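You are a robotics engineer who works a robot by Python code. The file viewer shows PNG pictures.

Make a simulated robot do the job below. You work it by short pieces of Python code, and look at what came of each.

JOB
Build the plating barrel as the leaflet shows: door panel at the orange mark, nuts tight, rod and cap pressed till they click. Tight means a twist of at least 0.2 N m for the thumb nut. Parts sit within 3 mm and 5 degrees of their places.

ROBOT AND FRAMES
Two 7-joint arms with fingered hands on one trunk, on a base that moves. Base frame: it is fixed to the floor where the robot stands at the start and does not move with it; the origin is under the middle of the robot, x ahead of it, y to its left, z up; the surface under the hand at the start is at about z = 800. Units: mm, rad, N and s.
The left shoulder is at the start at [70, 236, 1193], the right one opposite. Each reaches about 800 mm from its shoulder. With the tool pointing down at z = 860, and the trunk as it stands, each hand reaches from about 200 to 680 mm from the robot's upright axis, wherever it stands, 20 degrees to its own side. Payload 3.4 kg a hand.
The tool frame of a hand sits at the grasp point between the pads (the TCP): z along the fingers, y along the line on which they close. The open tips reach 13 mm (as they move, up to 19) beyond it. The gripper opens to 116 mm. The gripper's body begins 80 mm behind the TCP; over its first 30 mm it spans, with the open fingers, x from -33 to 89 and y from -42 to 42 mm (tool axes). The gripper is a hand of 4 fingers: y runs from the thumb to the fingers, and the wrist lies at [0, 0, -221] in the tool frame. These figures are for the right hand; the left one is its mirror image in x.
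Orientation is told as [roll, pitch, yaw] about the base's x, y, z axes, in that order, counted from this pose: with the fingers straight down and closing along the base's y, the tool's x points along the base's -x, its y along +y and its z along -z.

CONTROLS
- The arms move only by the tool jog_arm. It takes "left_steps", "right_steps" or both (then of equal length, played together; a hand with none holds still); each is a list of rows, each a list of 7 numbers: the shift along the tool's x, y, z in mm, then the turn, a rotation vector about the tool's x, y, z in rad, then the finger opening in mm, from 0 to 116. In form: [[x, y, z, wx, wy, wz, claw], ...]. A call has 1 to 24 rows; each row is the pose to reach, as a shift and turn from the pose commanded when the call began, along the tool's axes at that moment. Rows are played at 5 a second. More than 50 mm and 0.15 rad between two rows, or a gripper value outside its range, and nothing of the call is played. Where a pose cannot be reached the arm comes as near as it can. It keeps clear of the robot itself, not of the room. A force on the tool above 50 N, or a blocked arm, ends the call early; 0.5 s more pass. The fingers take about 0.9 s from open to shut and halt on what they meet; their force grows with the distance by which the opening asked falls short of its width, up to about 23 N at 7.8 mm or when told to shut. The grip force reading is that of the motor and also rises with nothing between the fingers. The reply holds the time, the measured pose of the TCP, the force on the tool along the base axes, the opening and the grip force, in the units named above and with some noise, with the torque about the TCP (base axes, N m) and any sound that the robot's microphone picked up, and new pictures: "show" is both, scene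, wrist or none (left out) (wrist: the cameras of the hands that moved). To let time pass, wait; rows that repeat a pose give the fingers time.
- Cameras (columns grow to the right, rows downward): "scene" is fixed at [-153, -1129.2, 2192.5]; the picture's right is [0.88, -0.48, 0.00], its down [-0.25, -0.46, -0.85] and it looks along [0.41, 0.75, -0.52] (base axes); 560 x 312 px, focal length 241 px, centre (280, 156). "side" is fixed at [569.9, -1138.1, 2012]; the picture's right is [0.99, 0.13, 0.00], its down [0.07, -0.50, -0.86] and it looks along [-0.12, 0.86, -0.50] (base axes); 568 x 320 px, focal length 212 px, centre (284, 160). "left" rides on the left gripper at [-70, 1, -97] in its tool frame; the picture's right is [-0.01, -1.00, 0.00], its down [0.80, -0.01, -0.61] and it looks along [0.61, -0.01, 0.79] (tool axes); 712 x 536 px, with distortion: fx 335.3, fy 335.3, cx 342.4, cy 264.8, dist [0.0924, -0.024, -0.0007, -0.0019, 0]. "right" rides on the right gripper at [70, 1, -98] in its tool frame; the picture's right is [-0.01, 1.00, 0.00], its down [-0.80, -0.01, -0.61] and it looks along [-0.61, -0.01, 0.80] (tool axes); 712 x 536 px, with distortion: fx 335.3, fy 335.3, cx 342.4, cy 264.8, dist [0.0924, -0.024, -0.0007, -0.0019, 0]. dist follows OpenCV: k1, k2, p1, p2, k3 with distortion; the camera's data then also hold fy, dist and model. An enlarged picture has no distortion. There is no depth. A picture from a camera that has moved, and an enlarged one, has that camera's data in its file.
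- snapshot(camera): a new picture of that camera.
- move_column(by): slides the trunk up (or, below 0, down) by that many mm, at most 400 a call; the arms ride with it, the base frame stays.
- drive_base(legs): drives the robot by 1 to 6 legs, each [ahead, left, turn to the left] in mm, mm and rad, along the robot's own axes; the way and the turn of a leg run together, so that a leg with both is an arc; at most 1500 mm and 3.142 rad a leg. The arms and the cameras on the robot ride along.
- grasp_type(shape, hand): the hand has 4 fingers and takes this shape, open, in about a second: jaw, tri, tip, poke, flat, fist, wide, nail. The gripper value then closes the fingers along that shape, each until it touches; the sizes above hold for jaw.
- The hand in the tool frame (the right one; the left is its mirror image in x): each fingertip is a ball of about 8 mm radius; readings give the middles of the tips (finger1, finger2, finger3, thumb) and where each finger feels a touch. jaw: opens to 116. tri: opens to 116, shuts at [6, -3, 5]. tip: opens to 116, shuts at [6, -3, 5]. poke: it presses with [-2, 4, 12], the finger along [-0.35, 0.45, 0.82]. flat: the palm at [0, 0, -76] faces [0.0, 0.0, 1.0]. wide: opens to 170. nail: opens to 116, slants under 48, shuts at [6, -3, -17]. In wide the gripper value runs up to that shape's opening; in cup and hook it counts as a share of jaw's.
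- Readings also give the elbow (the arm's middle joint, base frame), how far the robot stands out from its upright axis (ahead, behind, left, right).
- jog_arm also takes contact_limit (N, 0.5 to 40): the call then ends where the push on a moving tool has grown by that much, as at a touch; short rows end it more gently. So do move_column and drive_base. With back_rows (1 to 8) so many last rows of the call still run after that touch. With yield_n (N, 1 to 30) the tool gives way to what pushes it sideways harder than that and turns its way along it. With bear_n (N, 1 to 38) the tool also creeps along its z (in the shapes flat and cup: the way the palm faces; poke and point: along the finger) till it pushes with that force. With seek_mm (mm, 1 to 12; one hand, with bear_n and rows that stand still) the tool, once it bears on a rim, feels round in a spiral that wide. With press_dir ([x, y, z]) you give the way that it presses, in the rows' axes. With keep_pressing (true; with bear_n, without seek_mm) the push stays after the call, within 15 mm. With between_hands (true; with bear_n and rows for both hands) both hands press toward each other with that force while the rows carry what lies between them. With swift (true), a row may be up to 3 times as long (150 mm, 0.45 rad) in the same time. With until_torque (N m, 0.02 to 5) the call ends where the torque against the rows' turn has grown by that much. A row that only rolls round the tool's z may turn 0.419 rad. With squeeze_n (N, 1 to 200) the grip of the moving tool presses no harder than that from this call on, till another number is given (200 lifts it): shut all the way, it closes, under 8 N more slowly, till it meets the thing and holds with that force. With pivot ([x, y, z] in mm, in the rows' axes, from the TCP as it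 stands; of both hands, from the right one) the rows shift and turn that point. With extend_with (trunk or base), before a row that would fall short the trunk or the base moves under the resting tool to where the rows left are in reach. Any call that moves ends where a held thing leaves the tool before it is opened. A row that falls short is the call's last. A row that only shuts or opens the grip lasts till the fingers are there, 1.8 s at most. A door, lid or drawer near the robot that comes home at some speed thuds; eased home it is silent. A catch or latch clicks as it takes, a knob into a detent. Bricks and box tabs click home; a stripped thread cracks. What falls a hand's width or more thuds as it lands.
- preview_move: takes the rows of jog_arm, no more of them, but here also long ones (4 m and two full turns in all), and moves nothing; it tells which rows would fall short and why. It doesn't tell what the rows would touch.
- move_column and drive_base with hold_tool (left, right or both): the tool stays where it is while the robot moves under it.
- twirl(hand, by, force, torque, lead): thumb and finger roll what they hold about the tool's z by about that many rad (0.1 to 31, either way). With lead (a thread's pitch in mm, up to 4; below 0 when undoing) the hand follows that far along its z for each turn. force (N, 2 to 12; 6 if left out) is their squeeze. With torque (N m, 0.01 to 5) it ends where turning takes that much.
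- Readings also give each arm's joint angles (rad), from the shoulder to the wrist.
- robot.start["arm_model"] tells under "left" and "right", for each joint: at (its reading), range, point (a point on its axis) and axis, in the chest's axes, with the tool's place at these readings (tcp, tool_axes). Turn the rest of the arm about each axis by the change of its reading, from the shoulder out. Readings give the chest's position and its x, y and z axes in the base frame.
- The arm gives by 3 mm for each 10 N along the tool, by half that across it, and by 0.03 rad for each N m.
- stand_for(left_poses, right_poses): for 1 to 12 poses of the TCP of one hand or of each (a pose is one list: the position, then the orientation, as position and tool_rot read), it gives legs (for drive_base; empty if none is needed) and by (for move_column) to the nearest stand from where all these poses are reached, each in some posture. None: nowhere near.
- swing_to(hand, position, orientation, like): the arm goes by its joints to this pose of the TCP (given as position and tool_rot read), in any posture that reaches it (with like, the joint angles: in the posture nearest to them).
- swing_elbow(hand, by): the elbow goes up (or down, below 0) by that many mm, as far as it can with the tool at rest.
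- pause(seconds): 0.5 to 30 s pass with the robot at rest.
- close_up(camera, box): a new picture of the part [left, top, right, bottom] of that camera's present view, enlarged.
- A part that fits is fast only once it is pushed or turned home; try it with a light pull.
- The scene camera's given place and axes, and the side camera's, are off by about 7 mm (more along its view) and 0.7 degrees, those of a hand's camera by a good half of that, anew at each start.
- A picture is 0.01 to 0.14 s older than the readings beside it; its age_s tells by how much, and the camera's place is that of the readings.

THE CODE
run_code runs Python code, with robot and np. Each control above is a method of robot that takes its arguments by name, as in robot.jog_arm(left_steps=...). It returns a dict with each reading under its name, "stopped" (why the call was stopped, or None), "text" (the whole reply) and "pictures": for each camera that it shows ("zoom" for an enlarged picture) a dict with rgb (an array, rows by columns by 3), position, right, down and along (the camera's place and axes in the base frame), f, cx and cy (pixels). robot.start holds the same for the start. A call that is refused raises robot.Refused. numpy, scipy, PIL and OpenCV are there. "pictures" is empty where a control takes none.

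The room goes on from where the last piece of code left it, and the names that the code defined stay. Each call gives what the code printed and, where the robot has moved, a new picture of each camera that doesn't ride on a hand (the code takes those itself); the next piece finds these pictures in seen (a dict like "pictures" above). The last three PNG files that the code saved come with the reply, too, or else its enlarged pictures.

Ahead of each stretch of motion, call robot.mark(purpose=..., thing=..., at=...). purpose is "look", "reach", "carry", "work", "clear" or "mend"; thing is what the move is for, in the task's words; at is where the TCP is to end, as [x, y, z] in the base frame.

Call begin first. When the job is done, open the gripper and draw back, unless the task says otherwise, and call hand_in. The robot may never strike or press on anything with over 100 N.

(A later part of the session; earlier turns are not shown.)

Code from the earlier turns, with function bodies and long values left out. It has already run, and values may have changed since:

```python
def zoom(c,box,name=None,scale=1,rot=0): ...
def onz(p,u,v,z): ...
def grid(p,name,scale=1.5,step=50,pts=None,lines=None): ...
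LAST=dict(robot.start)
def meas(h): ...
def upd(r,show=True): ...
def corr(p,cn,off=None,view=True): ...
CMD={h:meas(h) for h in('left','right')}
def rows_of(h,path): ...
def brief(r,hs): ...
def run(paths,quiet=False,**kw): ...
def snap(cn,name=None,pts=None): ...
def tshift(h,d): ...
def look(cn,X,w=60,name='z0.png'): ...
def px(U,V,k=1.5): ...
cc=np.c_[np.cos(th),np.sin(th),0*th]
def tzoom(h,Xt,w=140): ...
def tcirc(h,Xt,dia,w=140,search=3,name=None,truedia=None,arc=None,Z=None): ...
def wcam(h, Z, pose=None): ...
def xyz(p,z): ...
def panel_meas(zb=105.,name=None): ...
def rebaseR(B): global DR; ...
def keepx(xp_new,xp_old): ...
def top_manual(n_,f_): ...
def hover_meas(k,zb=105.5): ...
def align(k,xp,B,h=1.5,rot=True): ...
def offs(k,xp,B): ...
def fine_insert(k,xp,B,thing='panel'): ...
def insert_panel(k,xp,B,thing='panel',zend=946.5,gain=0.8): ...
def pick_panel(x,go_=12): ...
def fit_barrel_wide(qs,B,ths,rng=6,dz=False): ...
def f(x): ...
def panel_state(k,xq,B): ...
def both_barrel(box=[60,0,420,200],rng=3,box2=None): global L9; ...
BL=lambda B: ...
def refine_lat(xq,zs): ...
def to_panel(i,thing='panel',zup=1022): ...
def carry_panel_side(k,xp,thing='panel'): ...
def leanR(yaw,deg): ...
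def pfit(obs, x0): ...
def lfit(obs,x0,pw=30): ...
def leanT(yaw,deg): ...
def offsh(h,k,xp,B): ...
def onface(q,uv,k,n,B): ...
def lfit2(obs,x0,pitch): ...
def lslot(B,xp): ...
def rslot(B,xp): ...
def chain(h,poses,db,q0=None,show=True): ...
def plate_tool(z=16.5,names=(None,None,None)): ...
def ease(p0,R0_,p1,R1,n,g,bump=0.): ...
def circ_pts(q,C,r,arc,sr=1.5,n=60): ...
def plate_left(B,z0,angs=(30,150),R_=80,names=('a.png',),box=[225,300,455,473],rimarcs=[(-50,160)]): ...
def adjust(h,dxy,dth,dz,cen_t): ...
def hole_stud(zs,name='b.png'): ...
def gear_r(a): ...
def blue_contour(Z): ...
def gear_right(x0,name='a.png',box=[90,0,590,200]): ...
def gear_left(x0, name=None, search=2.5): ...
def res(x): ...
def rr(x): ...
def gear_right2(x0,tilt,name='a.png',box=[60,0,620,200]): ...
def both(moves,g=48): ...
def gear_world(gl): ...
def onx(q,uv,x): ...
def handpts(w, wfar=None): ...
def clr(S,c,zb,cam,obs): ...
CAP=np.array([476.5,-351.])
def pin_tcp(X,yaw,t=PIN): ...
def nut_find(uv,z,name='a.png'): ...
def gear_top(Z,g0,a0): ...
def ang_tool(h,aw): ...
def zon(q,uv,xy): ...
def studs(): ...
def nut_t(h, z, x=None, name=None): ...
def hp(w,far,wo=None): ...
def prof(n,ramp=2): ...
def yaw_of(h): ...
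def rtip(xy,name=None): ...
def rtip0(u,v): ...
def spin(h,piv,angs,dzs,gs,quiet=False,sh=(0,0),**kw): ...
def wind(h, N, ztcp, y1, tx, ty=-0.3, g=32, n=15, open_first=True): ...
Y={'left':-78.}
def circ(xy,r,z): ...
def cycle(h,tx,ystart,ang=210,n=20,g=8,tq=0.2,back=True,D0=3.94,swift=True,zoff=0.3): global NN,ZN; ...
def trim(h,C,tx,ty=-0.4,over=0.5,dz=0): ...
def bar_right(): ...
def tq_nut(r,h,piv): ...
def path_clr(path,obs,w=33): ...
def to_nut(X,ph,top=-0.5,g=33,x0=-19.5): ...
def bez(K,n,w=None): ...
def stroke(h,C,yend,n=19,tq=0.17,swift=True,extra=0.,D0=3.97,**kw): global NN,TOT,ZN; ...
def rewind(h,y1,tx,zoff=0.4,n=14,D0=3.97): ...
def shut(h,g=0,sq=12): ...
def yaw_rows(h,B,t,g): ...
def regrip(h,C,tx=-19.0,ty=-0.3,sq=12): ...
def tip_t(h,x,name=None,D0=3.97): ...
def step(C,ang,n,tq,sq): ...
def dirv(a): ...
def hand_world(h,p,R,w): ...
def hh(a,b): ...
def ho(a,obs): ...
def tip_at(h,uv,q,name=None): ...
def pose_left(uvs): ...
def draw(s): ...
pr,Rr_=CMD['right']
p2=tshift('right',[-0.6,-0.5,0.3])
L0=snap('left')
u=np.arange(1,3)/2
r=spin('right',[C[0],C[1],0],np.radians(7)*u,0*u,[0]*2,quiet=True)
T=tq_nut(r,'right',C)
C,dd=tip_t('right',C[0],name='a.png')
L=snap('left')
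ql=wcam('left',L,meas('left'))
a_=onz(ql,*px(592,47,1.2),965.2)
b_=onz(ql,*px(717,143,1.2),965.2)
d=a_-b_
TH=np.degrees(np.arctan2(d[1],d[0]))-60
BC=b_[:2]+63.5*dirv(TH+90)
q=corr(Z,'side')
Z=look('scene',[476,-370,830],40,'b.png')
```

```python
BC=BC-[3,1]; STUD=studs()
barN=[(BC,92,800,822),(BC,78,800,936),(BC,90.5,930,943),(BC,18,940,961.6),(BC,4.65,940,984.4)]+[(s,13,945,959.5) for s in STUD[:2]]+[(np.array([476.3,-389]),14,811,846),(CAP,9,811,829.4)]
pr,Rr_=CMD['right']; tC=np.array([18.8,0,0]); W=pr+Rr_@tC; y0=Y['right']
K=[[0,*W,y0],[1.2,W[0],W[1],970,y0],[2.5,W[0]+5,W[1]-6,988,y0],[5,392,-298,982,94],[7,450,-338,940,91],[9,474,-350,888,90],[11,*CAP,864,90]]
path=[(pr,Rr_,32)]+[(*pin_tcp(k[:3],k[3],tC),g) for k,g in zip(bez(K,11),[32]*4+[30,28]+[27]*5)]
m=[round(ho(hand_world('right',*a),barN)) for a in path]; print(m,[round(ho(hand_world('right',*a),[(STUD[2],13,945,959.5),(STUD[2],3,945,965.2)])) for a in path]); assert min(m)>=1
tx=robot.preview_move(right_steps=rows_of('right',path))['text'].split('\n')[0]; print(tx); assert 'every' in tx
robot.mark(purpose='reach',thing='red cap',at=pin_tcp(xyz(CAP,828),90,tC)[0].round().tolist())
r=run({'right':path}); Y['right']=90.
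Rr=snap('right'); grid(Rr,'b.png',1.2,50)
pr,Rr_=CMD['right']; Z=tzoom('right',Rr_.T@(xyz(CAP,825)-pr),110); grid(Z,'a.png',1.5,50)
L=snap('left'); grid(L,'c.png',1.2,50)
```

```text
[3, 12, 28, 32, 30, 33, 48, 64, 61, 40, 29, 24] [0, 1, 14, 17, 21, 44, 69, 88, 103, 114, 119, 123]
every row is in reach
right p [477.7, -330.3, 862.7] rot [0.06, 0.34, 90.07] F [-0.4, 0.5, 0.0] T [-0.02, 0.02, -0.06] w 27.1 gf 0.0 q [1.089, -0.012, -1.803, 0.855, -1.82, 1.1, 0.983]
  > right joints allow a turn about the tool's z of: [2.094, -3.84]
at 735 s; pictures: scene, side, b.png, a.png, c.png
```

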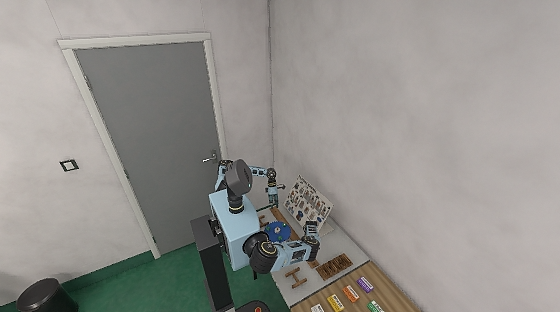

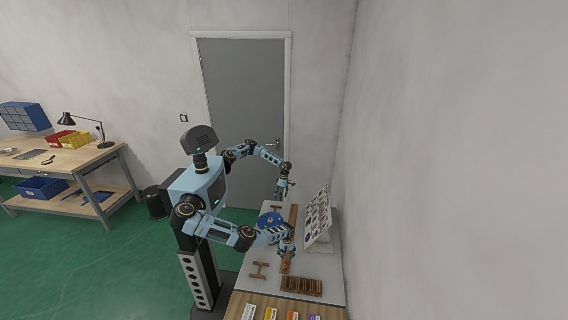

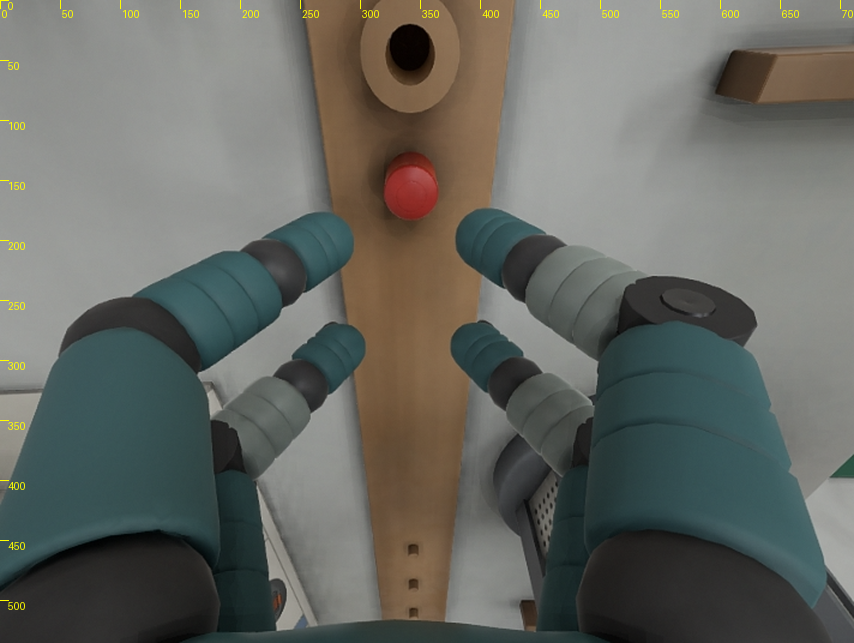

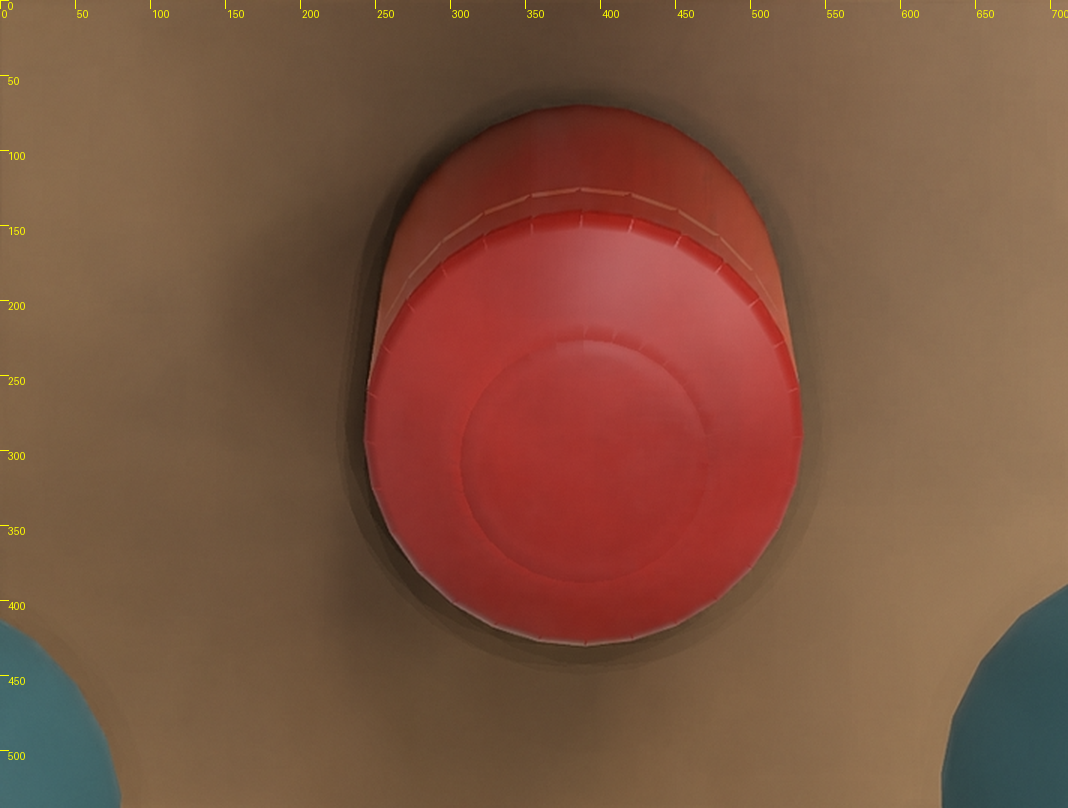

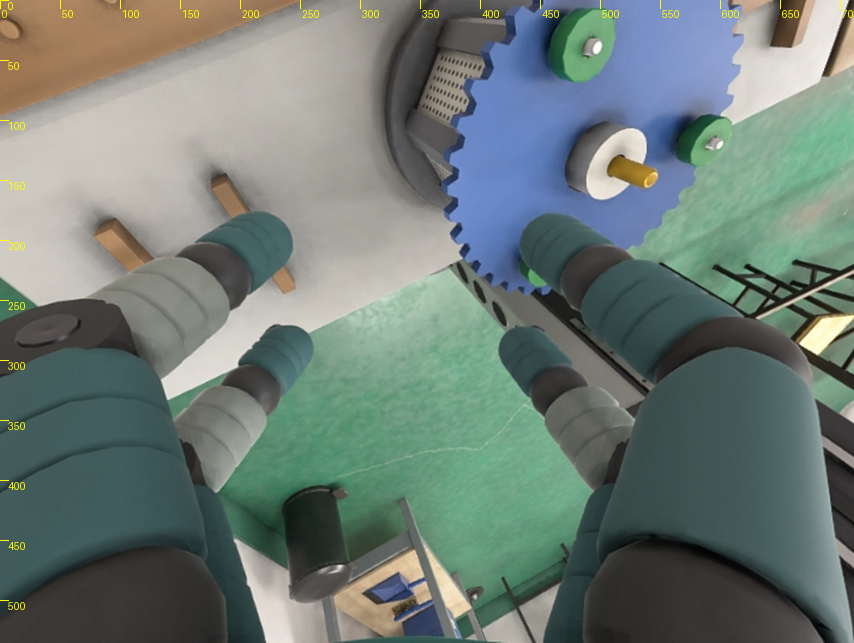

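```python
zb=0.5*(pr[2]+LAST['right_position'][2])-811; zs=zb-18.4
sh=tcirc('right',onz(Z,*px(583,428),zs),18,search=0.7,Z=Z,name='a.png'); print(sh)
for hgt in (17,18.4,20):
    c=Z['position']+(sh[0]-Z['position'])*(zb-hgt-Z['position'][2])/(zs-Z['position'][2]); rr=sh[2]/2*(zb-hgt-Z['position'][2])/(zs-Z['position'][2])
    print(hgt,c,rr,'foot edge',onz(Z,*px(581,104),zb)[0]-c[0],'seam z',zb-zon(Z,px(581,188),c[:2]+[rr,0])[2],'dome',zb-zon(Z,px(585,460),c[:2])[2])
```

```text
(array([18.98,  2.03, 33.95]), array([18.67,  2.03, 34.83]), np.float64(17.88), np.float64(0.05))
17 [18.48  2.03 35.35] 9.035590654434447 foot edge 8.661706263348464 seam z 13.864565546136362 dome 19.65005774750881
18.4 [18.98  2.03 33.95] 8.94 foot edge 8.159532241565593 seam z 15.297736397145854 dome 21.02202186539978
20 [19.56  2.04 32.35] 8.830753537789201 foot edge 7.585619073813746 seam z 16.93564594115668 dome 22.58998085727511
at 735 s; pictures: a.png
```

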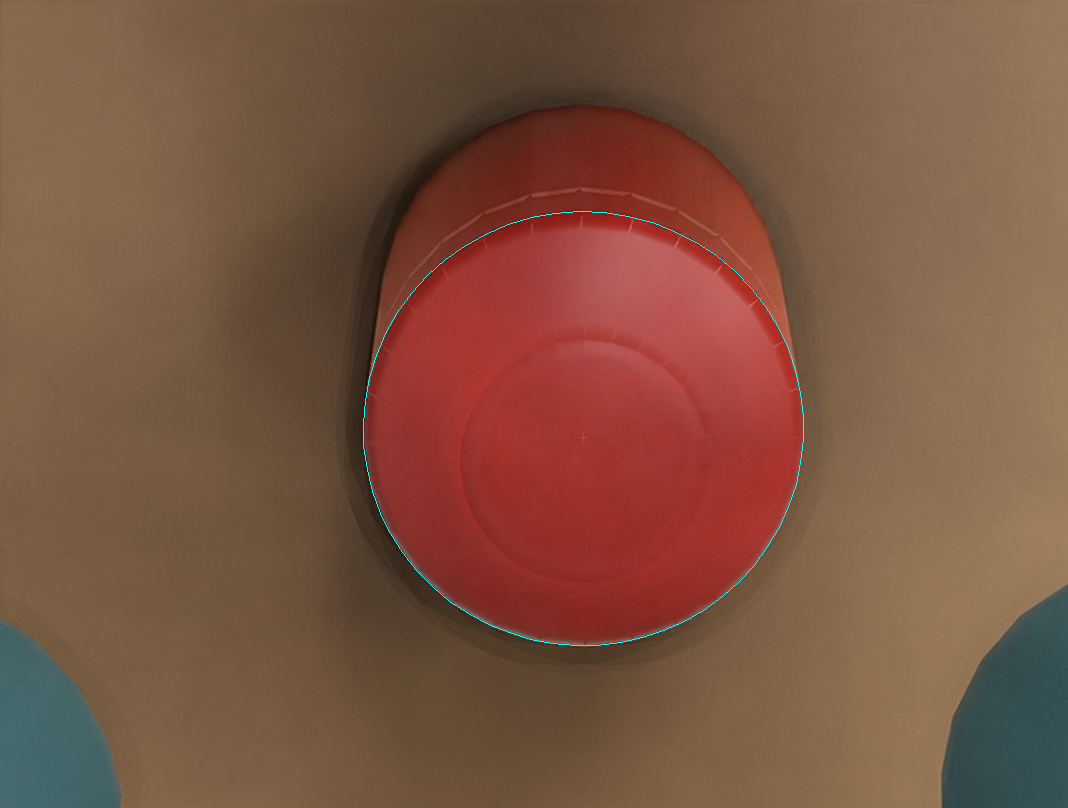

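```python
d=np.array([18.3-18.8,2.03-0.0,zb-15.6])
path=[(pr+Rr_@(d*[a,a,b]),Rr_,27) for a,b in ((.5,.34),(.9,.64),(1,.86),(1,.97),(1,1))]
r=run({'right':path}); print(r['right_fingertips'])
def cap_t(z=-0.8,x=18.8,name='a.png'):
    Z=tzoom('right',np.array([x,0,z+4]),120); return tcirc('right',np.array([x,0,z]),18,search=2.5,Z=Z,name=name,truedia=18.15,arc=(130,230)),tcirc('right',np.array([x,0,z]),18,search=2.5,Z=Z,name=name,truedia=18.15)
print(cap_t())
```

```text
right p [474.1, -330.8, 826.8] rot [-0.06, 0.34, 90.07] F [-0.2, 0.4, 0.5] T [0.0, -0.03, 0.01] w 27.1 gf 0.1 q [1.002, -0.105, -1.81, 0.642, -1.817, 1.03, 0.883]
  > right joints allow a turn about the tool's z of: [2.094, -3.84]
[[19.4, 20.8, 5.4], [-18.5, 22.0, 3.8], [-18.7, -20.9, 4.4], [18.5, -21.0, 4.7]]
((array([17.58, -0.38, -0.8 ]), array([17.29, -0.4 , -0.22]), np.float64(18.04), np.float64(0.01)), (array([17.64, -0.39, -0.8 ]), array([17.55, -0.4 , -0.62]), np.float64(18.12), np.float64(0.04)))
at 736 s; pictures: scene, side, a.png
```

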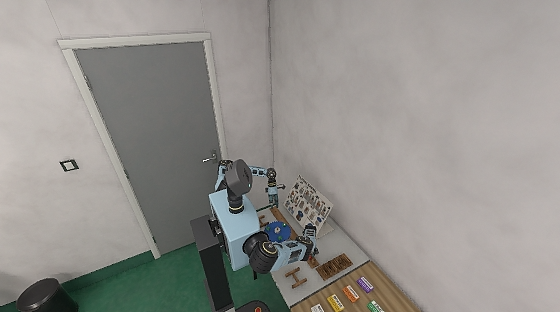

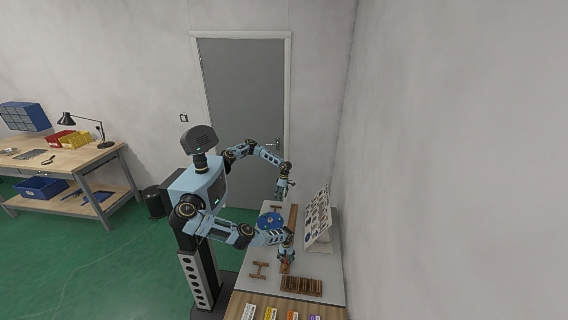

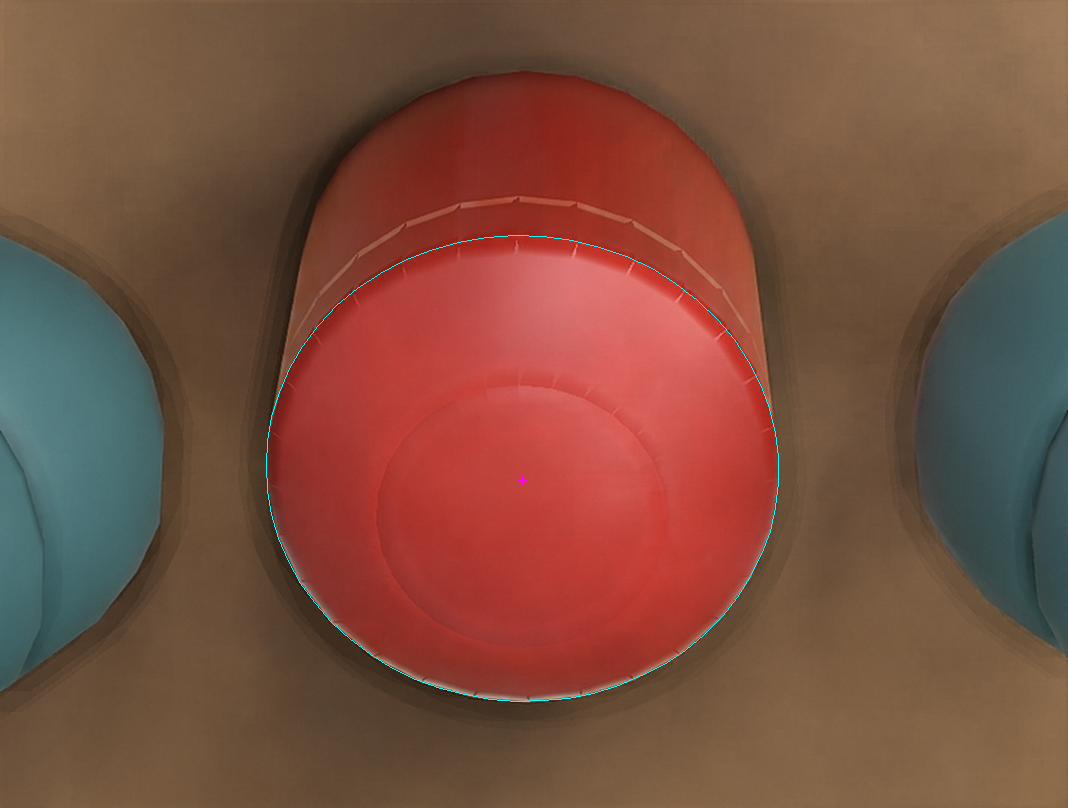

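```python
pr,Rr_=CMD['right']; p2=tshift('right',[-0.7,-0.2,0])
r=run({'right':[(p2,Rr_,23)]+[(p2,Rr_,0)]*5},squeeze_n=9); print(r['right_fingertips'])
print(cap_t(z=-0.6,x=18.3))
```

```text
right p [475.7, -332.2, 827.8] rot [-0.06, 0.34, 90.07] F [0.6, 0.7, -0.1] T [-0.01, 0.0, -0.03] w 8.0 gf 9.5 q [1.005, -0.105, -1.81, 0.646, -1.817, 1.031, 0.885]
  > left_mean force: [0.0, -0.26, -0.03]
  > right_mean force: [0.27, 0.03, 0.42]
  > right_touch: [[18.2, 10.0, 5.0], -, -, [17.9, -8.1, 3.7]]
  > right joints allow a turn about the tool's z of: [2.094, -3.84]
[[18.1, 16.2, 4.0], [-18.9, 5.6, 3.5], [-18.6, -5.6, 3.7], [18.5, -14.3, 4.7]]
((array([17.53,  1.3 , -0.6 ]), array([17.07,  1.29,  0.32]), np.float64(17.98), np.float64(0.01)), (array([17.3,  1.3, -0.6]), array([15.79,  1.27,  2.4 ]), np.float64(17.6), np.float64(0.08)))
at 738 s; pictures: scene, side, a.png
```

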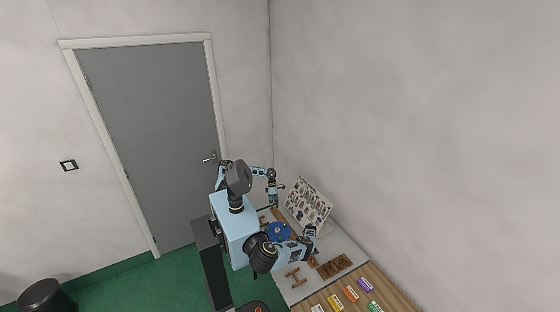

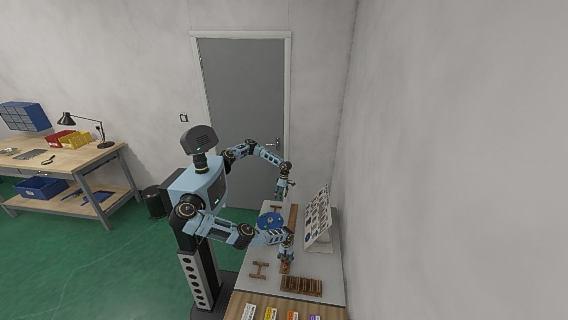

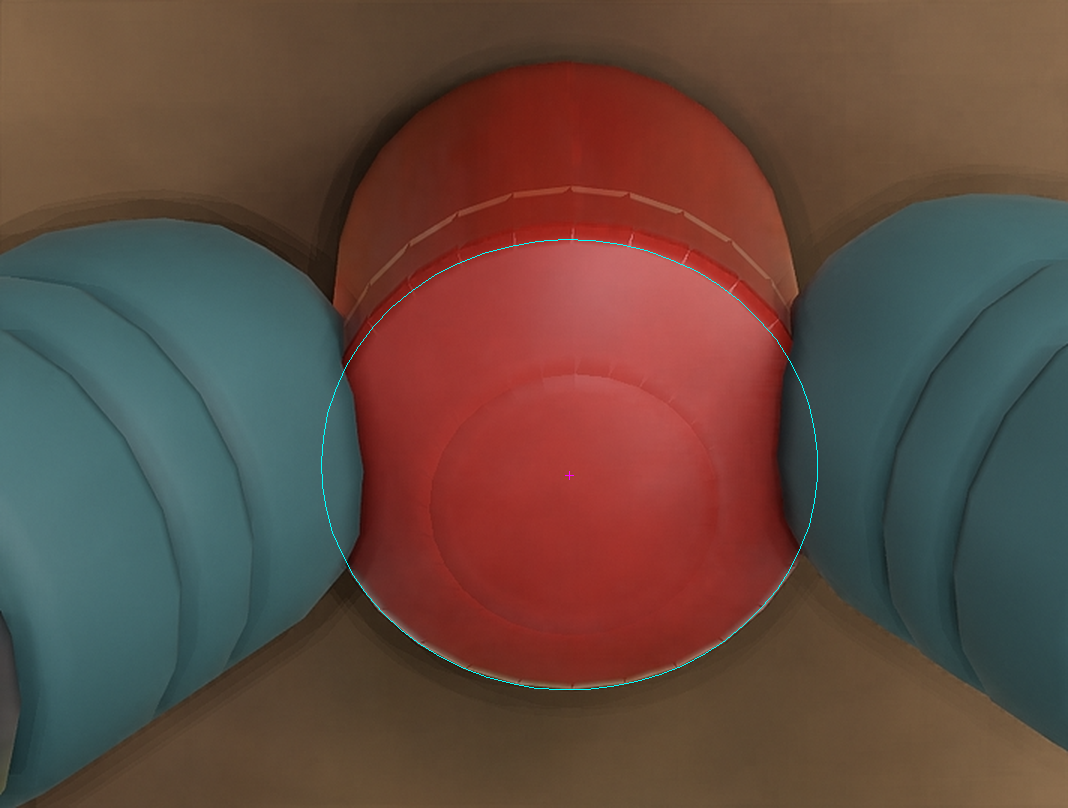

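```python
CT=np.array([17.2,1.3,0.2]); pr,Rr_=CMD['right']; W=pr+Rr_@CT
K=[[0,*W,90],[2,W[0],W[1],W[2]+14,90],[4,W[0]-2,W[1]+3,880,90],[6,455,-325,945,90],[8.5,412,-262,1008,90],[11.5,360,-178,1028,90],[14,*BC,1024,90]]
path=[(*pin_tcp(k[:3],k[3],CT),0) for k in bez(K,14)]
A_=hand_world('left',*CMD['left'],60); ob=barN[:-1]+[(STUD[2],13,945,965.2)]
m=[(round(ho(hand_world('right',a[0],a[1],14),ob)),round(hh(A_,hand_world('right',a[0],a[1],14)))) for a in path+[(*pin_tcp(xyz(BC,987),90,CT),0)]]; print(m)
tx=robot.preview_move(right_steps=rows_of('right',path+[(*pin_tcp(xyz(BC,985),90,CT),0)]))['text'].split('\n')[0]; print(tx); assert 'every' in tx and min(b for a,b in m)>10
robot.mark(purpose='carry',thing='red cap',at=pin_tcp(xyz(BC,990),90,CT)[0].round().tolist())
r=run({'right':path})
Z=tzoom('right',np.array([17.2,1,25]),170); grid(Z,'a.png',1.5,50)
Rr=snap('right'); grid(Rr,'b.png',1.2,50)
L=snap('left'); grid(L,'c.png',1.2,50)
```

```text
[(19, 223), (19, 221), (21, 219), (34, 216), (63, 201), (60, 181), (51, 156), (48, 124), (56, 96), (39, 68), (31, 50), (33, 40), (31, 30), (28, 24), (1, 12)]
right hand would fall short: row 14, 15 (row 14: joint 2 at its end (1 is at the shoulder); short by 8.0 mm and 0.0 rad; the last pose is in reach with the trunk moved by -100.0 mm; with extend_with the robot looks for a place from which the rows are in reach)
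Traceback (most recent call last):
  File "code274", line 6, in <module>
    tx=robot.preview_move(right_steps=rows_of('right',path+[(*pin_tcp(xyz(BC,985),90,CT),0)]))['text'].split('\n')[0]; print(tx); assert 'every' in tx and min(b for a,b in m)>10
                                                                                                                                         ^^^^^^^^^^^^^^^^^^^^^^^^^^^^^^^^^^^^^^^^
AssertionError
at 738 s; pictures: scene, side
```

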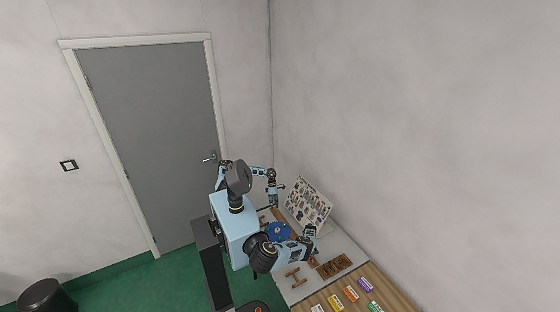

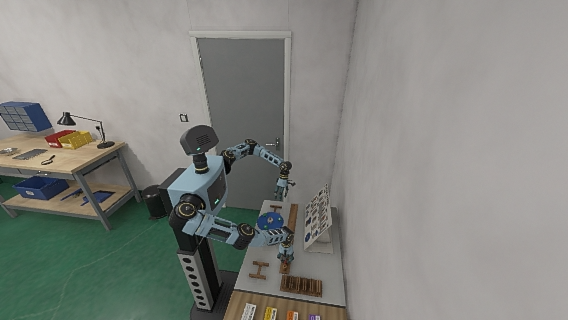

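```python
for y1 in (150,170,190,210,230):
    B=bez(K,14); B[:,3]=np.interp(np.arange(1,15),[3,14],[90,y1]); B=np.r_[B,[[*BC,985,y1]]]
    rows,end=yaw_rows('right',B,CT,0); tx=robot.preview_move(right_steps=rows)['text'].split('\n')[0]
    q=chain('right',[pin_tcp(k[:3],k[3],CT) for k in B],np.zeros(3),show=False)
    print(y1,tx[:90],np.round(q,2),[round(hh(A_,hand_world('right',*pin_tcp(k[:3],k[3],CT),14))) for k in B[-4:]])
```

```text
150 right hand would fall short: row 15 (row 15: the arm would meet the robot's body; short by [ 1.14 -0.39 -1.68  1.09 -1.95  1.44  0.47] [46, 37, 36, 39]
170 every row is in reach [ 1.15 -0.36 -1.68  1.14 -1.95  1.44  0.15] [50, 47, 43, 46]
190 every row is in reach [ 1.16 -0.33 -1.69  1.17 -1.94  1.44 -0.19] [55, 48, 45, 47]
210 every row is in reach [ 1.17 -0.31 -1.7   1.2  -1.93  1.43 -0.53] [59, 51, 34, 32]
230 every row is in reach [ 1.18 -0.29 -1.71  1.22 -1.92  1.43 -0.88] [59, 36, 22, 19]
at 738 s; pictures: scene, side
```

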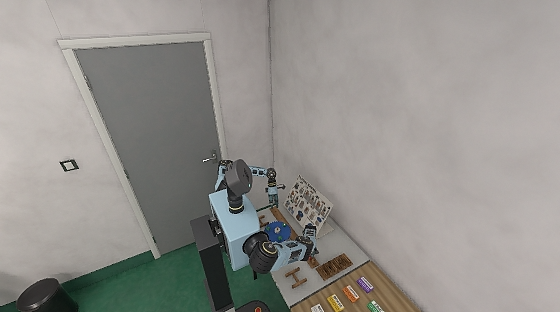

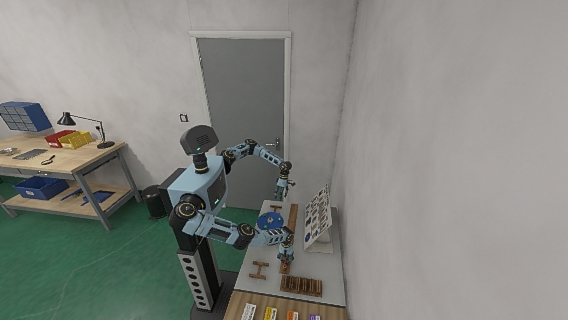

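```python
B=bez(K,14); B[:,3]=np.interp(np.arange(1,15),[3,4,13,14],[90,96,199,205])
rows,end=yaw_rows('right',np.r_[B,[[BC[0],BC[1]+4,972,205]]],CT,0); tx=robot.preview_move(right_steps=rows)['text'].split('\n')[0]; print(tx); assert 'every' in tx
m=[(round(ho(hand_world('right',*pin_tcp(k[:3],k[3],CT),14),ob)),round(hh(A_,hand_world('right',*pin_tcp(k[:3],k[3],CT),14)))) for k in B]; print(m); assert min(min(m))>10
rows,end=yaw_rows('right',B,CT,0)
robot.mark(purpose='carry',thing='red cap',at=pin_tcp(xyz(BC,990),205,CT)[0].round().tolist())
r=robot.jog_arm(right_steps=rows,swift=True); upd(r,False); brief(r,['right']); CMD['right']=end; Y['right']=205
Z=tzoom('right',np.array([17.2,1,25]),170); grid(Z,'a.png',1.5,50)
Rr=snap('right'); grid(Rr,'b.png',1.2,50)
L=snap('left'); grid(L,'c.png',1.2,50)
```

```text
every row is in reach
[(19, 223), (19, 221), (21, 219), (35, 215), (63, 198), (71, 181), (51, 166), (47, 141), (47, 113), (41, 89), (35, 67), (32, 59), (31, 52), (28, 38)]
right p [326.6, -157.7, 1023.4] rot [0.4, -0.11, -154.64] F [-1.0, -0.9, 0.1] T [0.01, -0.03, 0.01] w 7.9 gf 8.5 q [1.386, -0.325, -1.782, 1.262, -1.698, 1.379, -0.398]
  > right_touch: [[18.7, 10.5, 3.0], -, -, [17.4, -8.0, 4.0]]
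  > right joints allow a turn about the tool's z of: [3.491, -2.618]
at 742 s; pictures: scene, side, a.png, b.png, c.png
```

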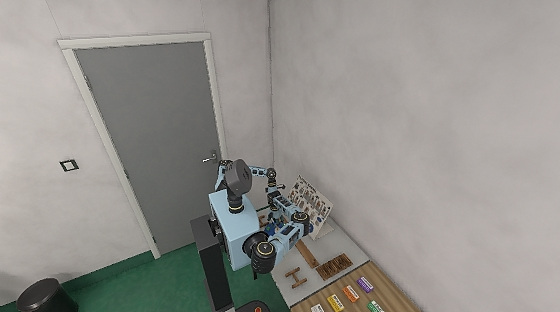

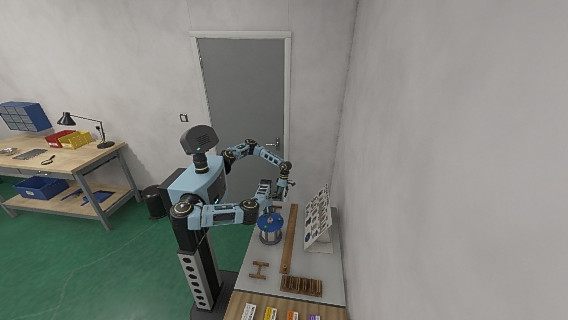

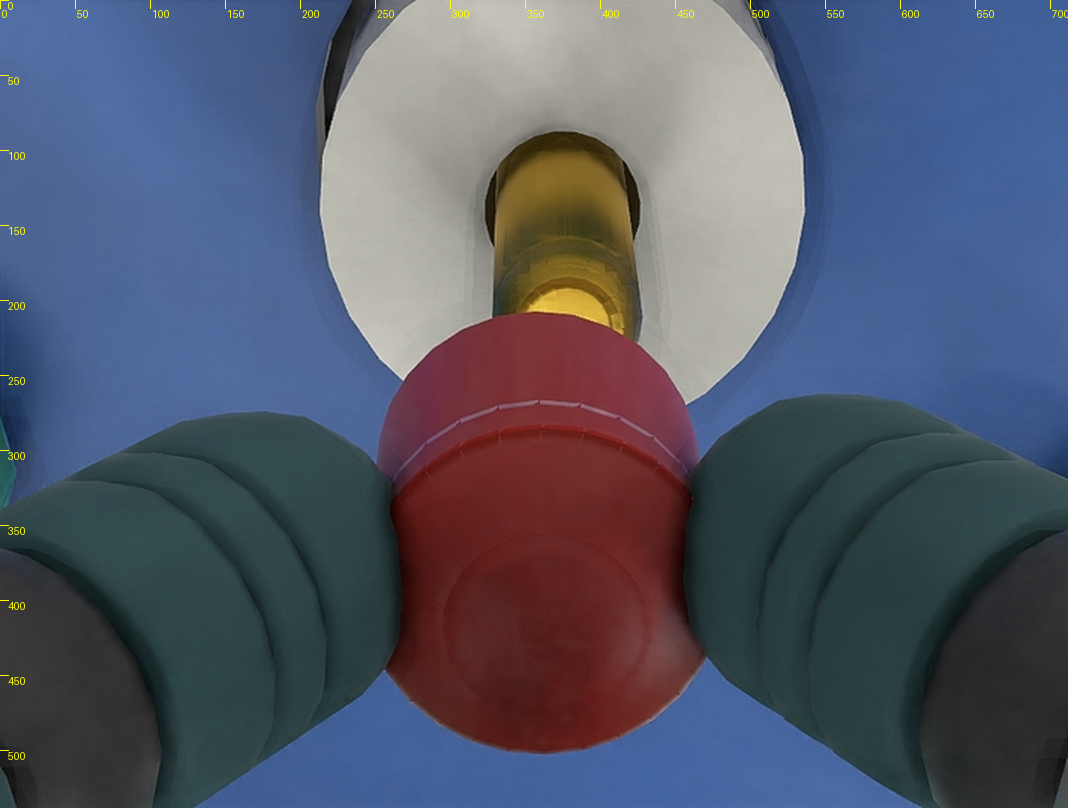

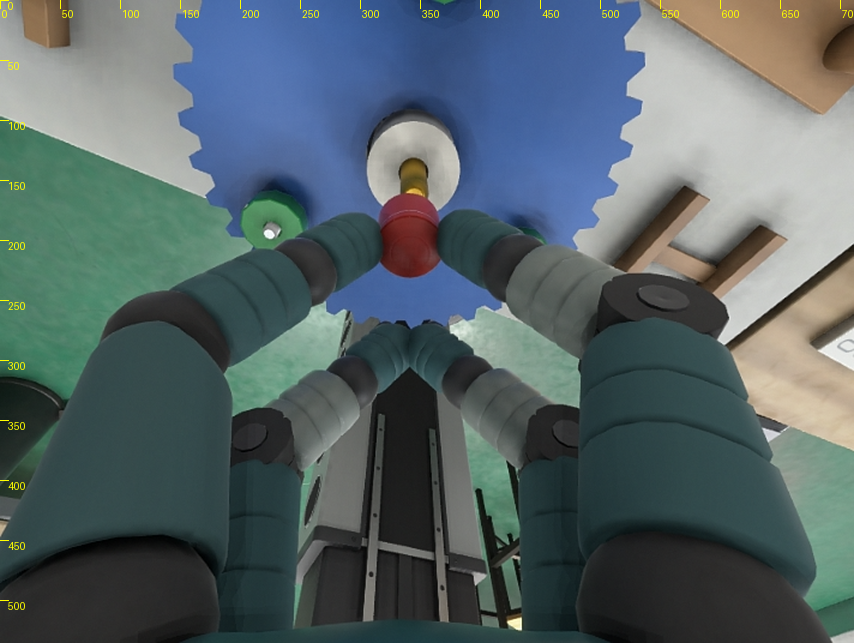

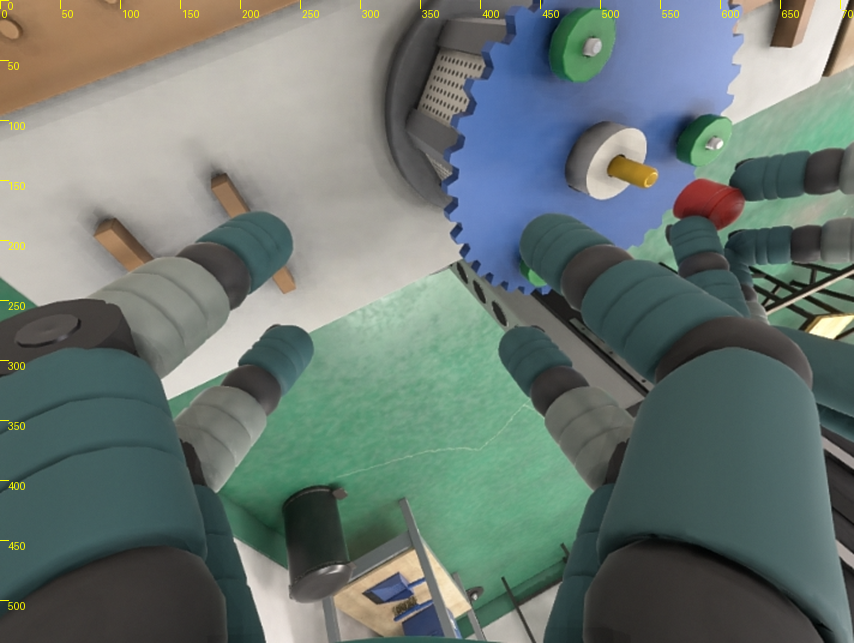

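```python
pr,Rr_=CMD['right']; zh=0.5*(pr[2]+LAST['right_position'][2])-961.6
hub=tcirc('right',np.array([17.5,2.5,zh]),36,w=150,search=2,name='b.png',arc=(-110,110)); print('hub',hub,zh)
zh2=0.5*(zh+hub[1][2]); zr=zh2-22.8
Zc=tzoom('right',np.array([17.2,1,8]),110)
sh=tcirc('right',CT,18,search=1.2,Z=Zc,arc=(130,230),truedia=18.1); print('shoulder',sh)
bt=tcirc('right',CT+[0,0,16.3],18,search=1.5,Z=Zc,arc=(-60,60),truedia=18.1); print('bottom',bt)
print('rod edges',onz(Z,*px(493,300),zr+2.5),onz(Z,*px(641,300),zr+2.5),'top near edge',onz(Z,*px(567,288),zr))
rt=np.array([hub[0][0],0,zr]); 
e1,e2=onz(Z,*px(493,300),zr+2.5),onz(Z,*px(641,300),zr+2.5); rt[1]=(e1[1]+e2[1])/2
grid(Z,'a.png',1.5,0,lines=[rt+3*cc,rt+[0,0,1.6]+4.75*cc,rt+[0,0,22.8]+4.75*cc,bt[0]+9.05*cc,sh[0]+9.05*cc])
Zl=zoom('left',[480,110,640,230]); grid(Zl,'c.png',1.5,50)
```

```text
hub (array([16.72,  3.  , 62.2 ]), array([16.43,  3.  , 63.13]), np.float64(35.79), np.float64(0.04)) 62.19999999999993
shoulder (array([16.26,  1.46,  0.2 ]), array([15.06,  1.44,  2.53]), np.float64(17.68), np.float64(0.0))
bottom (array([16.45,  1.29, 16.5 ]), array([16.51,  1.29, 16.36]), np.float64(18.12), np.float64(0.0))
rod edges [17.13 -1.75 42.36] [16.97  8.09 42.36] top near edge [18.72  3.16 39.86]
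at 742 s; pictures: b.png, a.png, c.png
```

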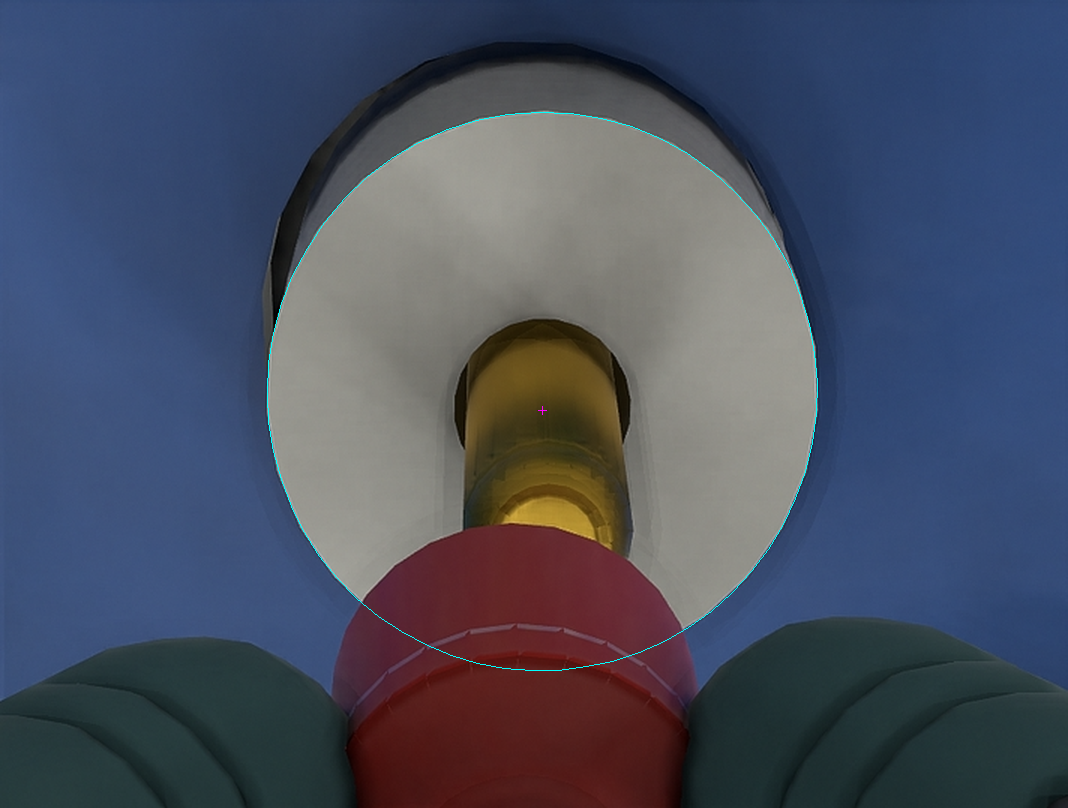

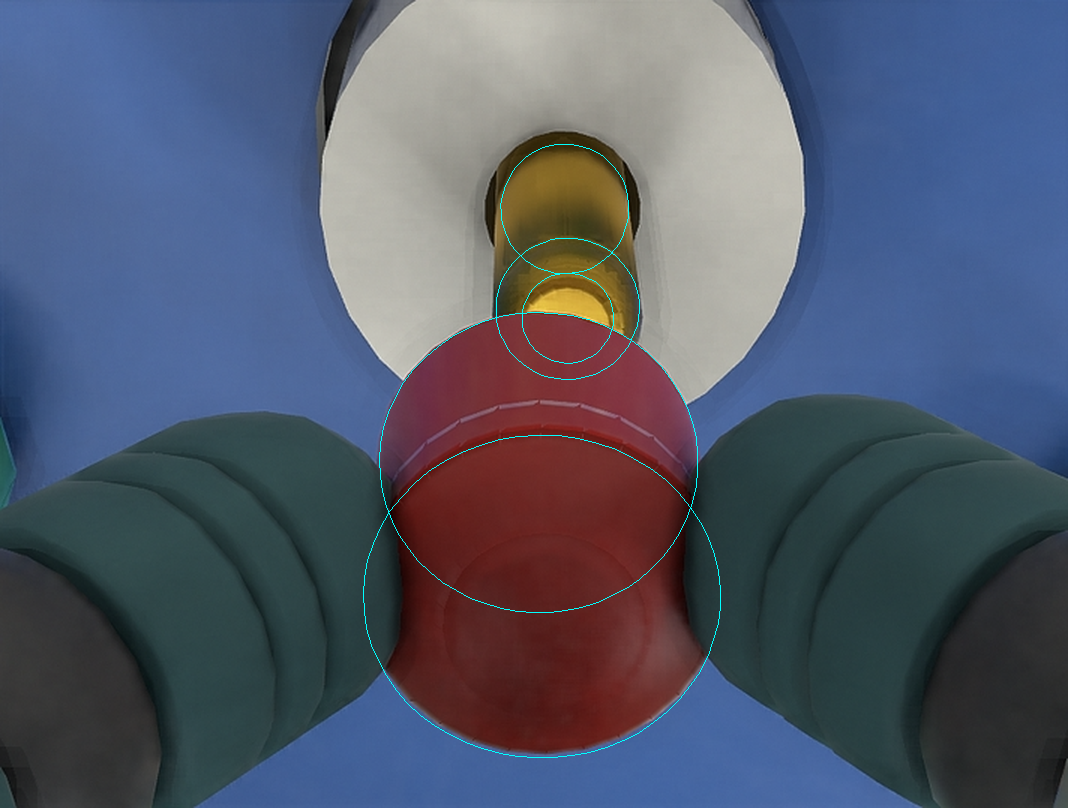

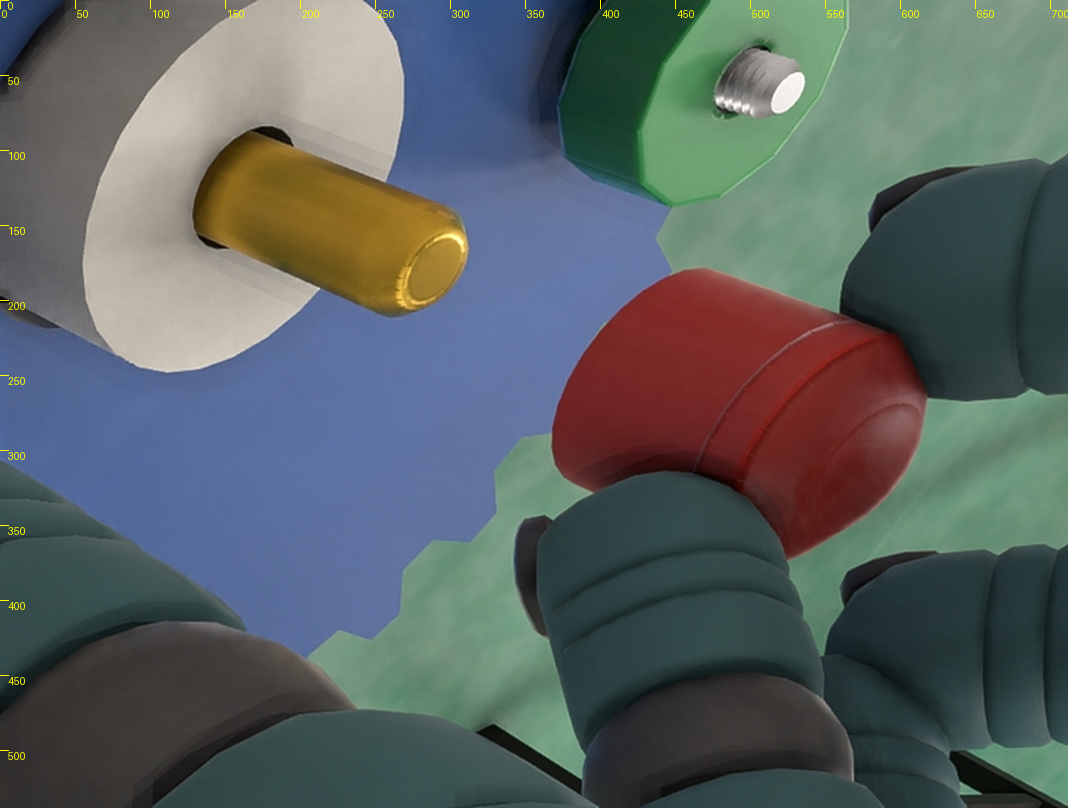

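```python
pr,Rr_=CMD['right']; d=np.array([0.0,1.85,0]); z0=pr[2]
path=[(pr+Rr_@(d*min(1,s/10)+[0,0,s]),Rr_,0) for s in (6,12,17,21,24,27,30,33,36,38)]
r=run({'right':path},contact_limit=3); print('went',z0-CMD['right'][0][2])
Zc=tzoom('right',np.array([17.2,1,8]),130); grid(Zc,'a.png',1.2,50)
Zl=zoom('left',[480,110,640,230]); grid(Zl,'c.png',1.5,50)
```

```text
right p [328.1, -159.7, 989.4] rot [0.4, 0.0, -154.76] F [-0.9, -0.3, 2.3] T [0.02, -0.02, 0.01] w 7.9 gf 8.6 q [1.321, -0.339, -1.845, 1.203, -1.731, 1.318, -0.419]
  > right_touch: [[17.0, 10.2, 3.5], -, -, [16.8, -8.5, 3.5]]
  > right joints allow a turn about the tool's z of: [3.491, -2.443]
  > stopped in row 10 (right hand): the force on the tool changed by as much as was asked; the commanded pose now lies on the row's line, as far along as the tool got
STOPPED stopped in row 10 (right hand): the force on the tool changed by as much as was asked; the commanded pose now lies on the row's line, as far along as the tool got
went 34.80000000000007
at 745 s; pictures: scene, side, a.png, c.png
```

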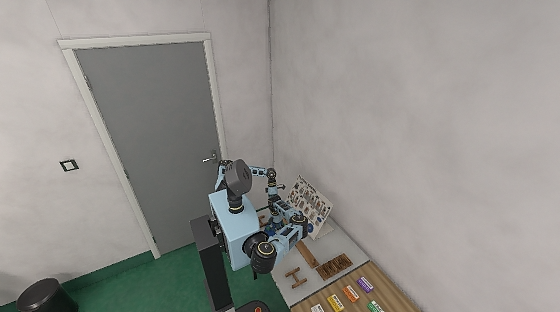

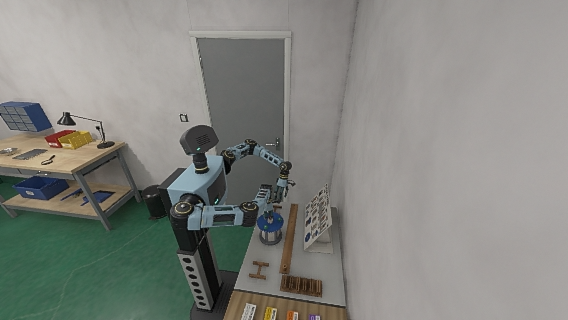

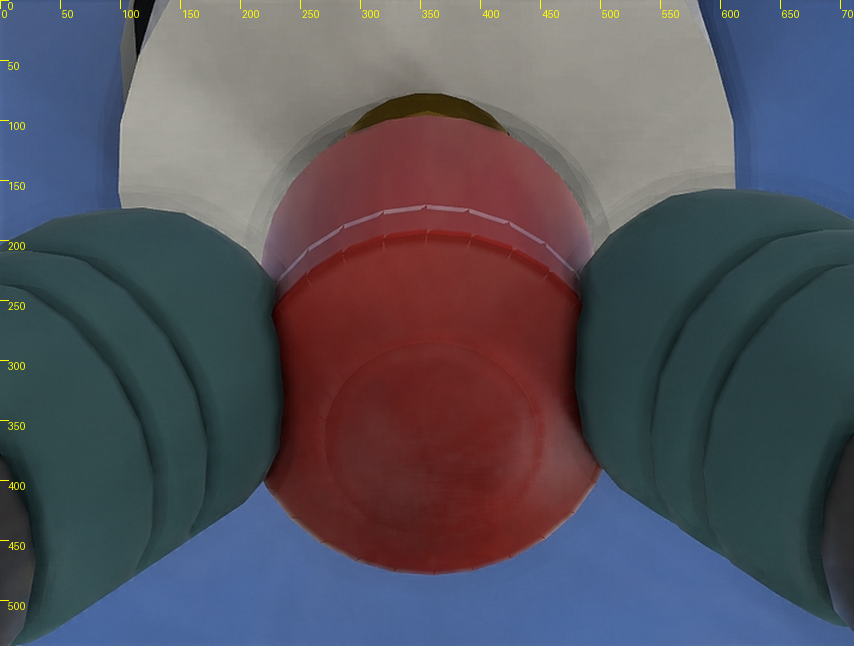

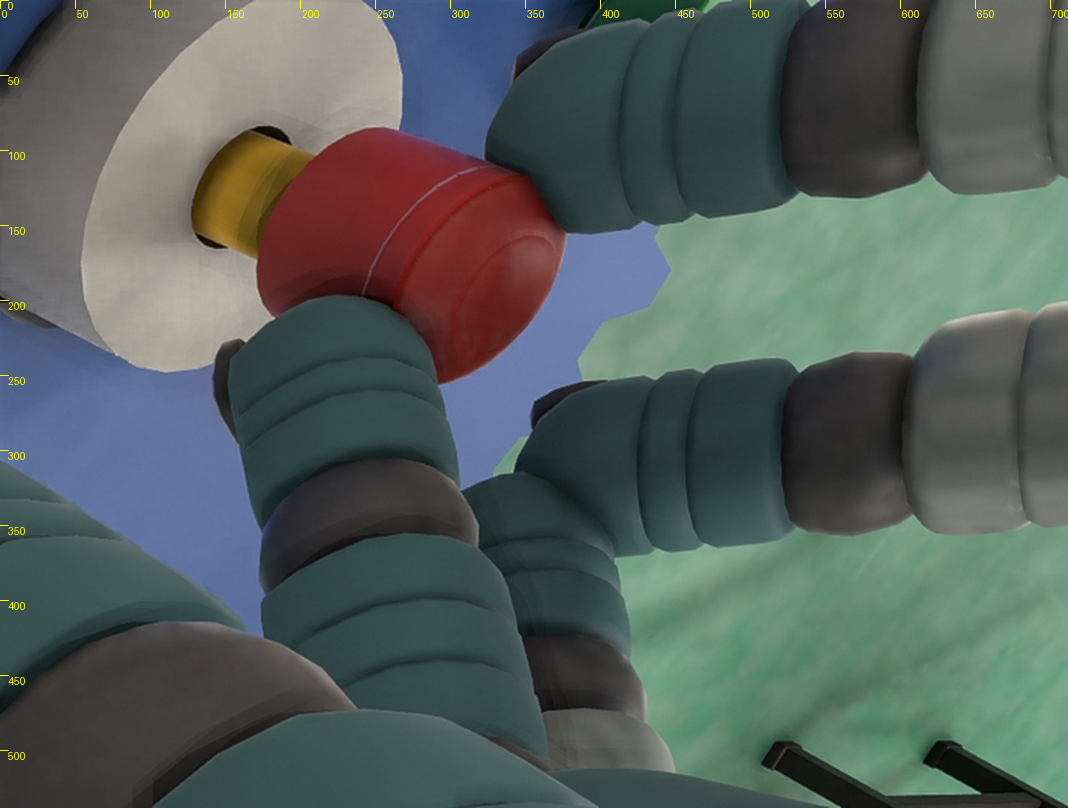

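```python
robot.mark(purpose='work',thing='red cap',at=(CMD['right'][0]-[0,0,3]).round().tolist())
rows=[[0,0,s,0,0,0,0] for s in (0,0,0.3,1,2,3,4,5,6,6.5)]
r=robot.jog_arm(right_steps=rows,squeeze_n=17,contact_limit=14); upd(r,False); brief(r,['right']); CMD['right']=meas('right'); print(r['right_fingertips'])
Zc=tzoom('right',np.array([17.2,1,8]),130); grid(Zc,'a.png',1.2,50)
Zl=zoom('left',[480,110,640,230]); grid(Zl,'c.png',1.5,50)
```

```text
right p [327.9, -159.2, 985.9] rot [0.29, 0.23, -154.76] F [-1.6, -0.7, 11.1] T [0.08, -0.19, 0.02] w 7.6 gf 17.1 q [1.316, -0.34, -1.85, 1.196, -1.738, 1.309, -0.421]
  > right_touch: [[18.3, 8.6, 3.9], -, -, [17.7, -8.2, 3.9]]
  > right joints allow a turn about the tool's z of: [3.491, -2.443]
  > heard: snap
[[18.9, 13.6, 4.2], [-18.9, 5.6, 3.5], [-19.7, -4.5, 4.3], [18.7, -12.7, 4.2]]
at 747 s; pictures: scene, side, a.png, c.png
```

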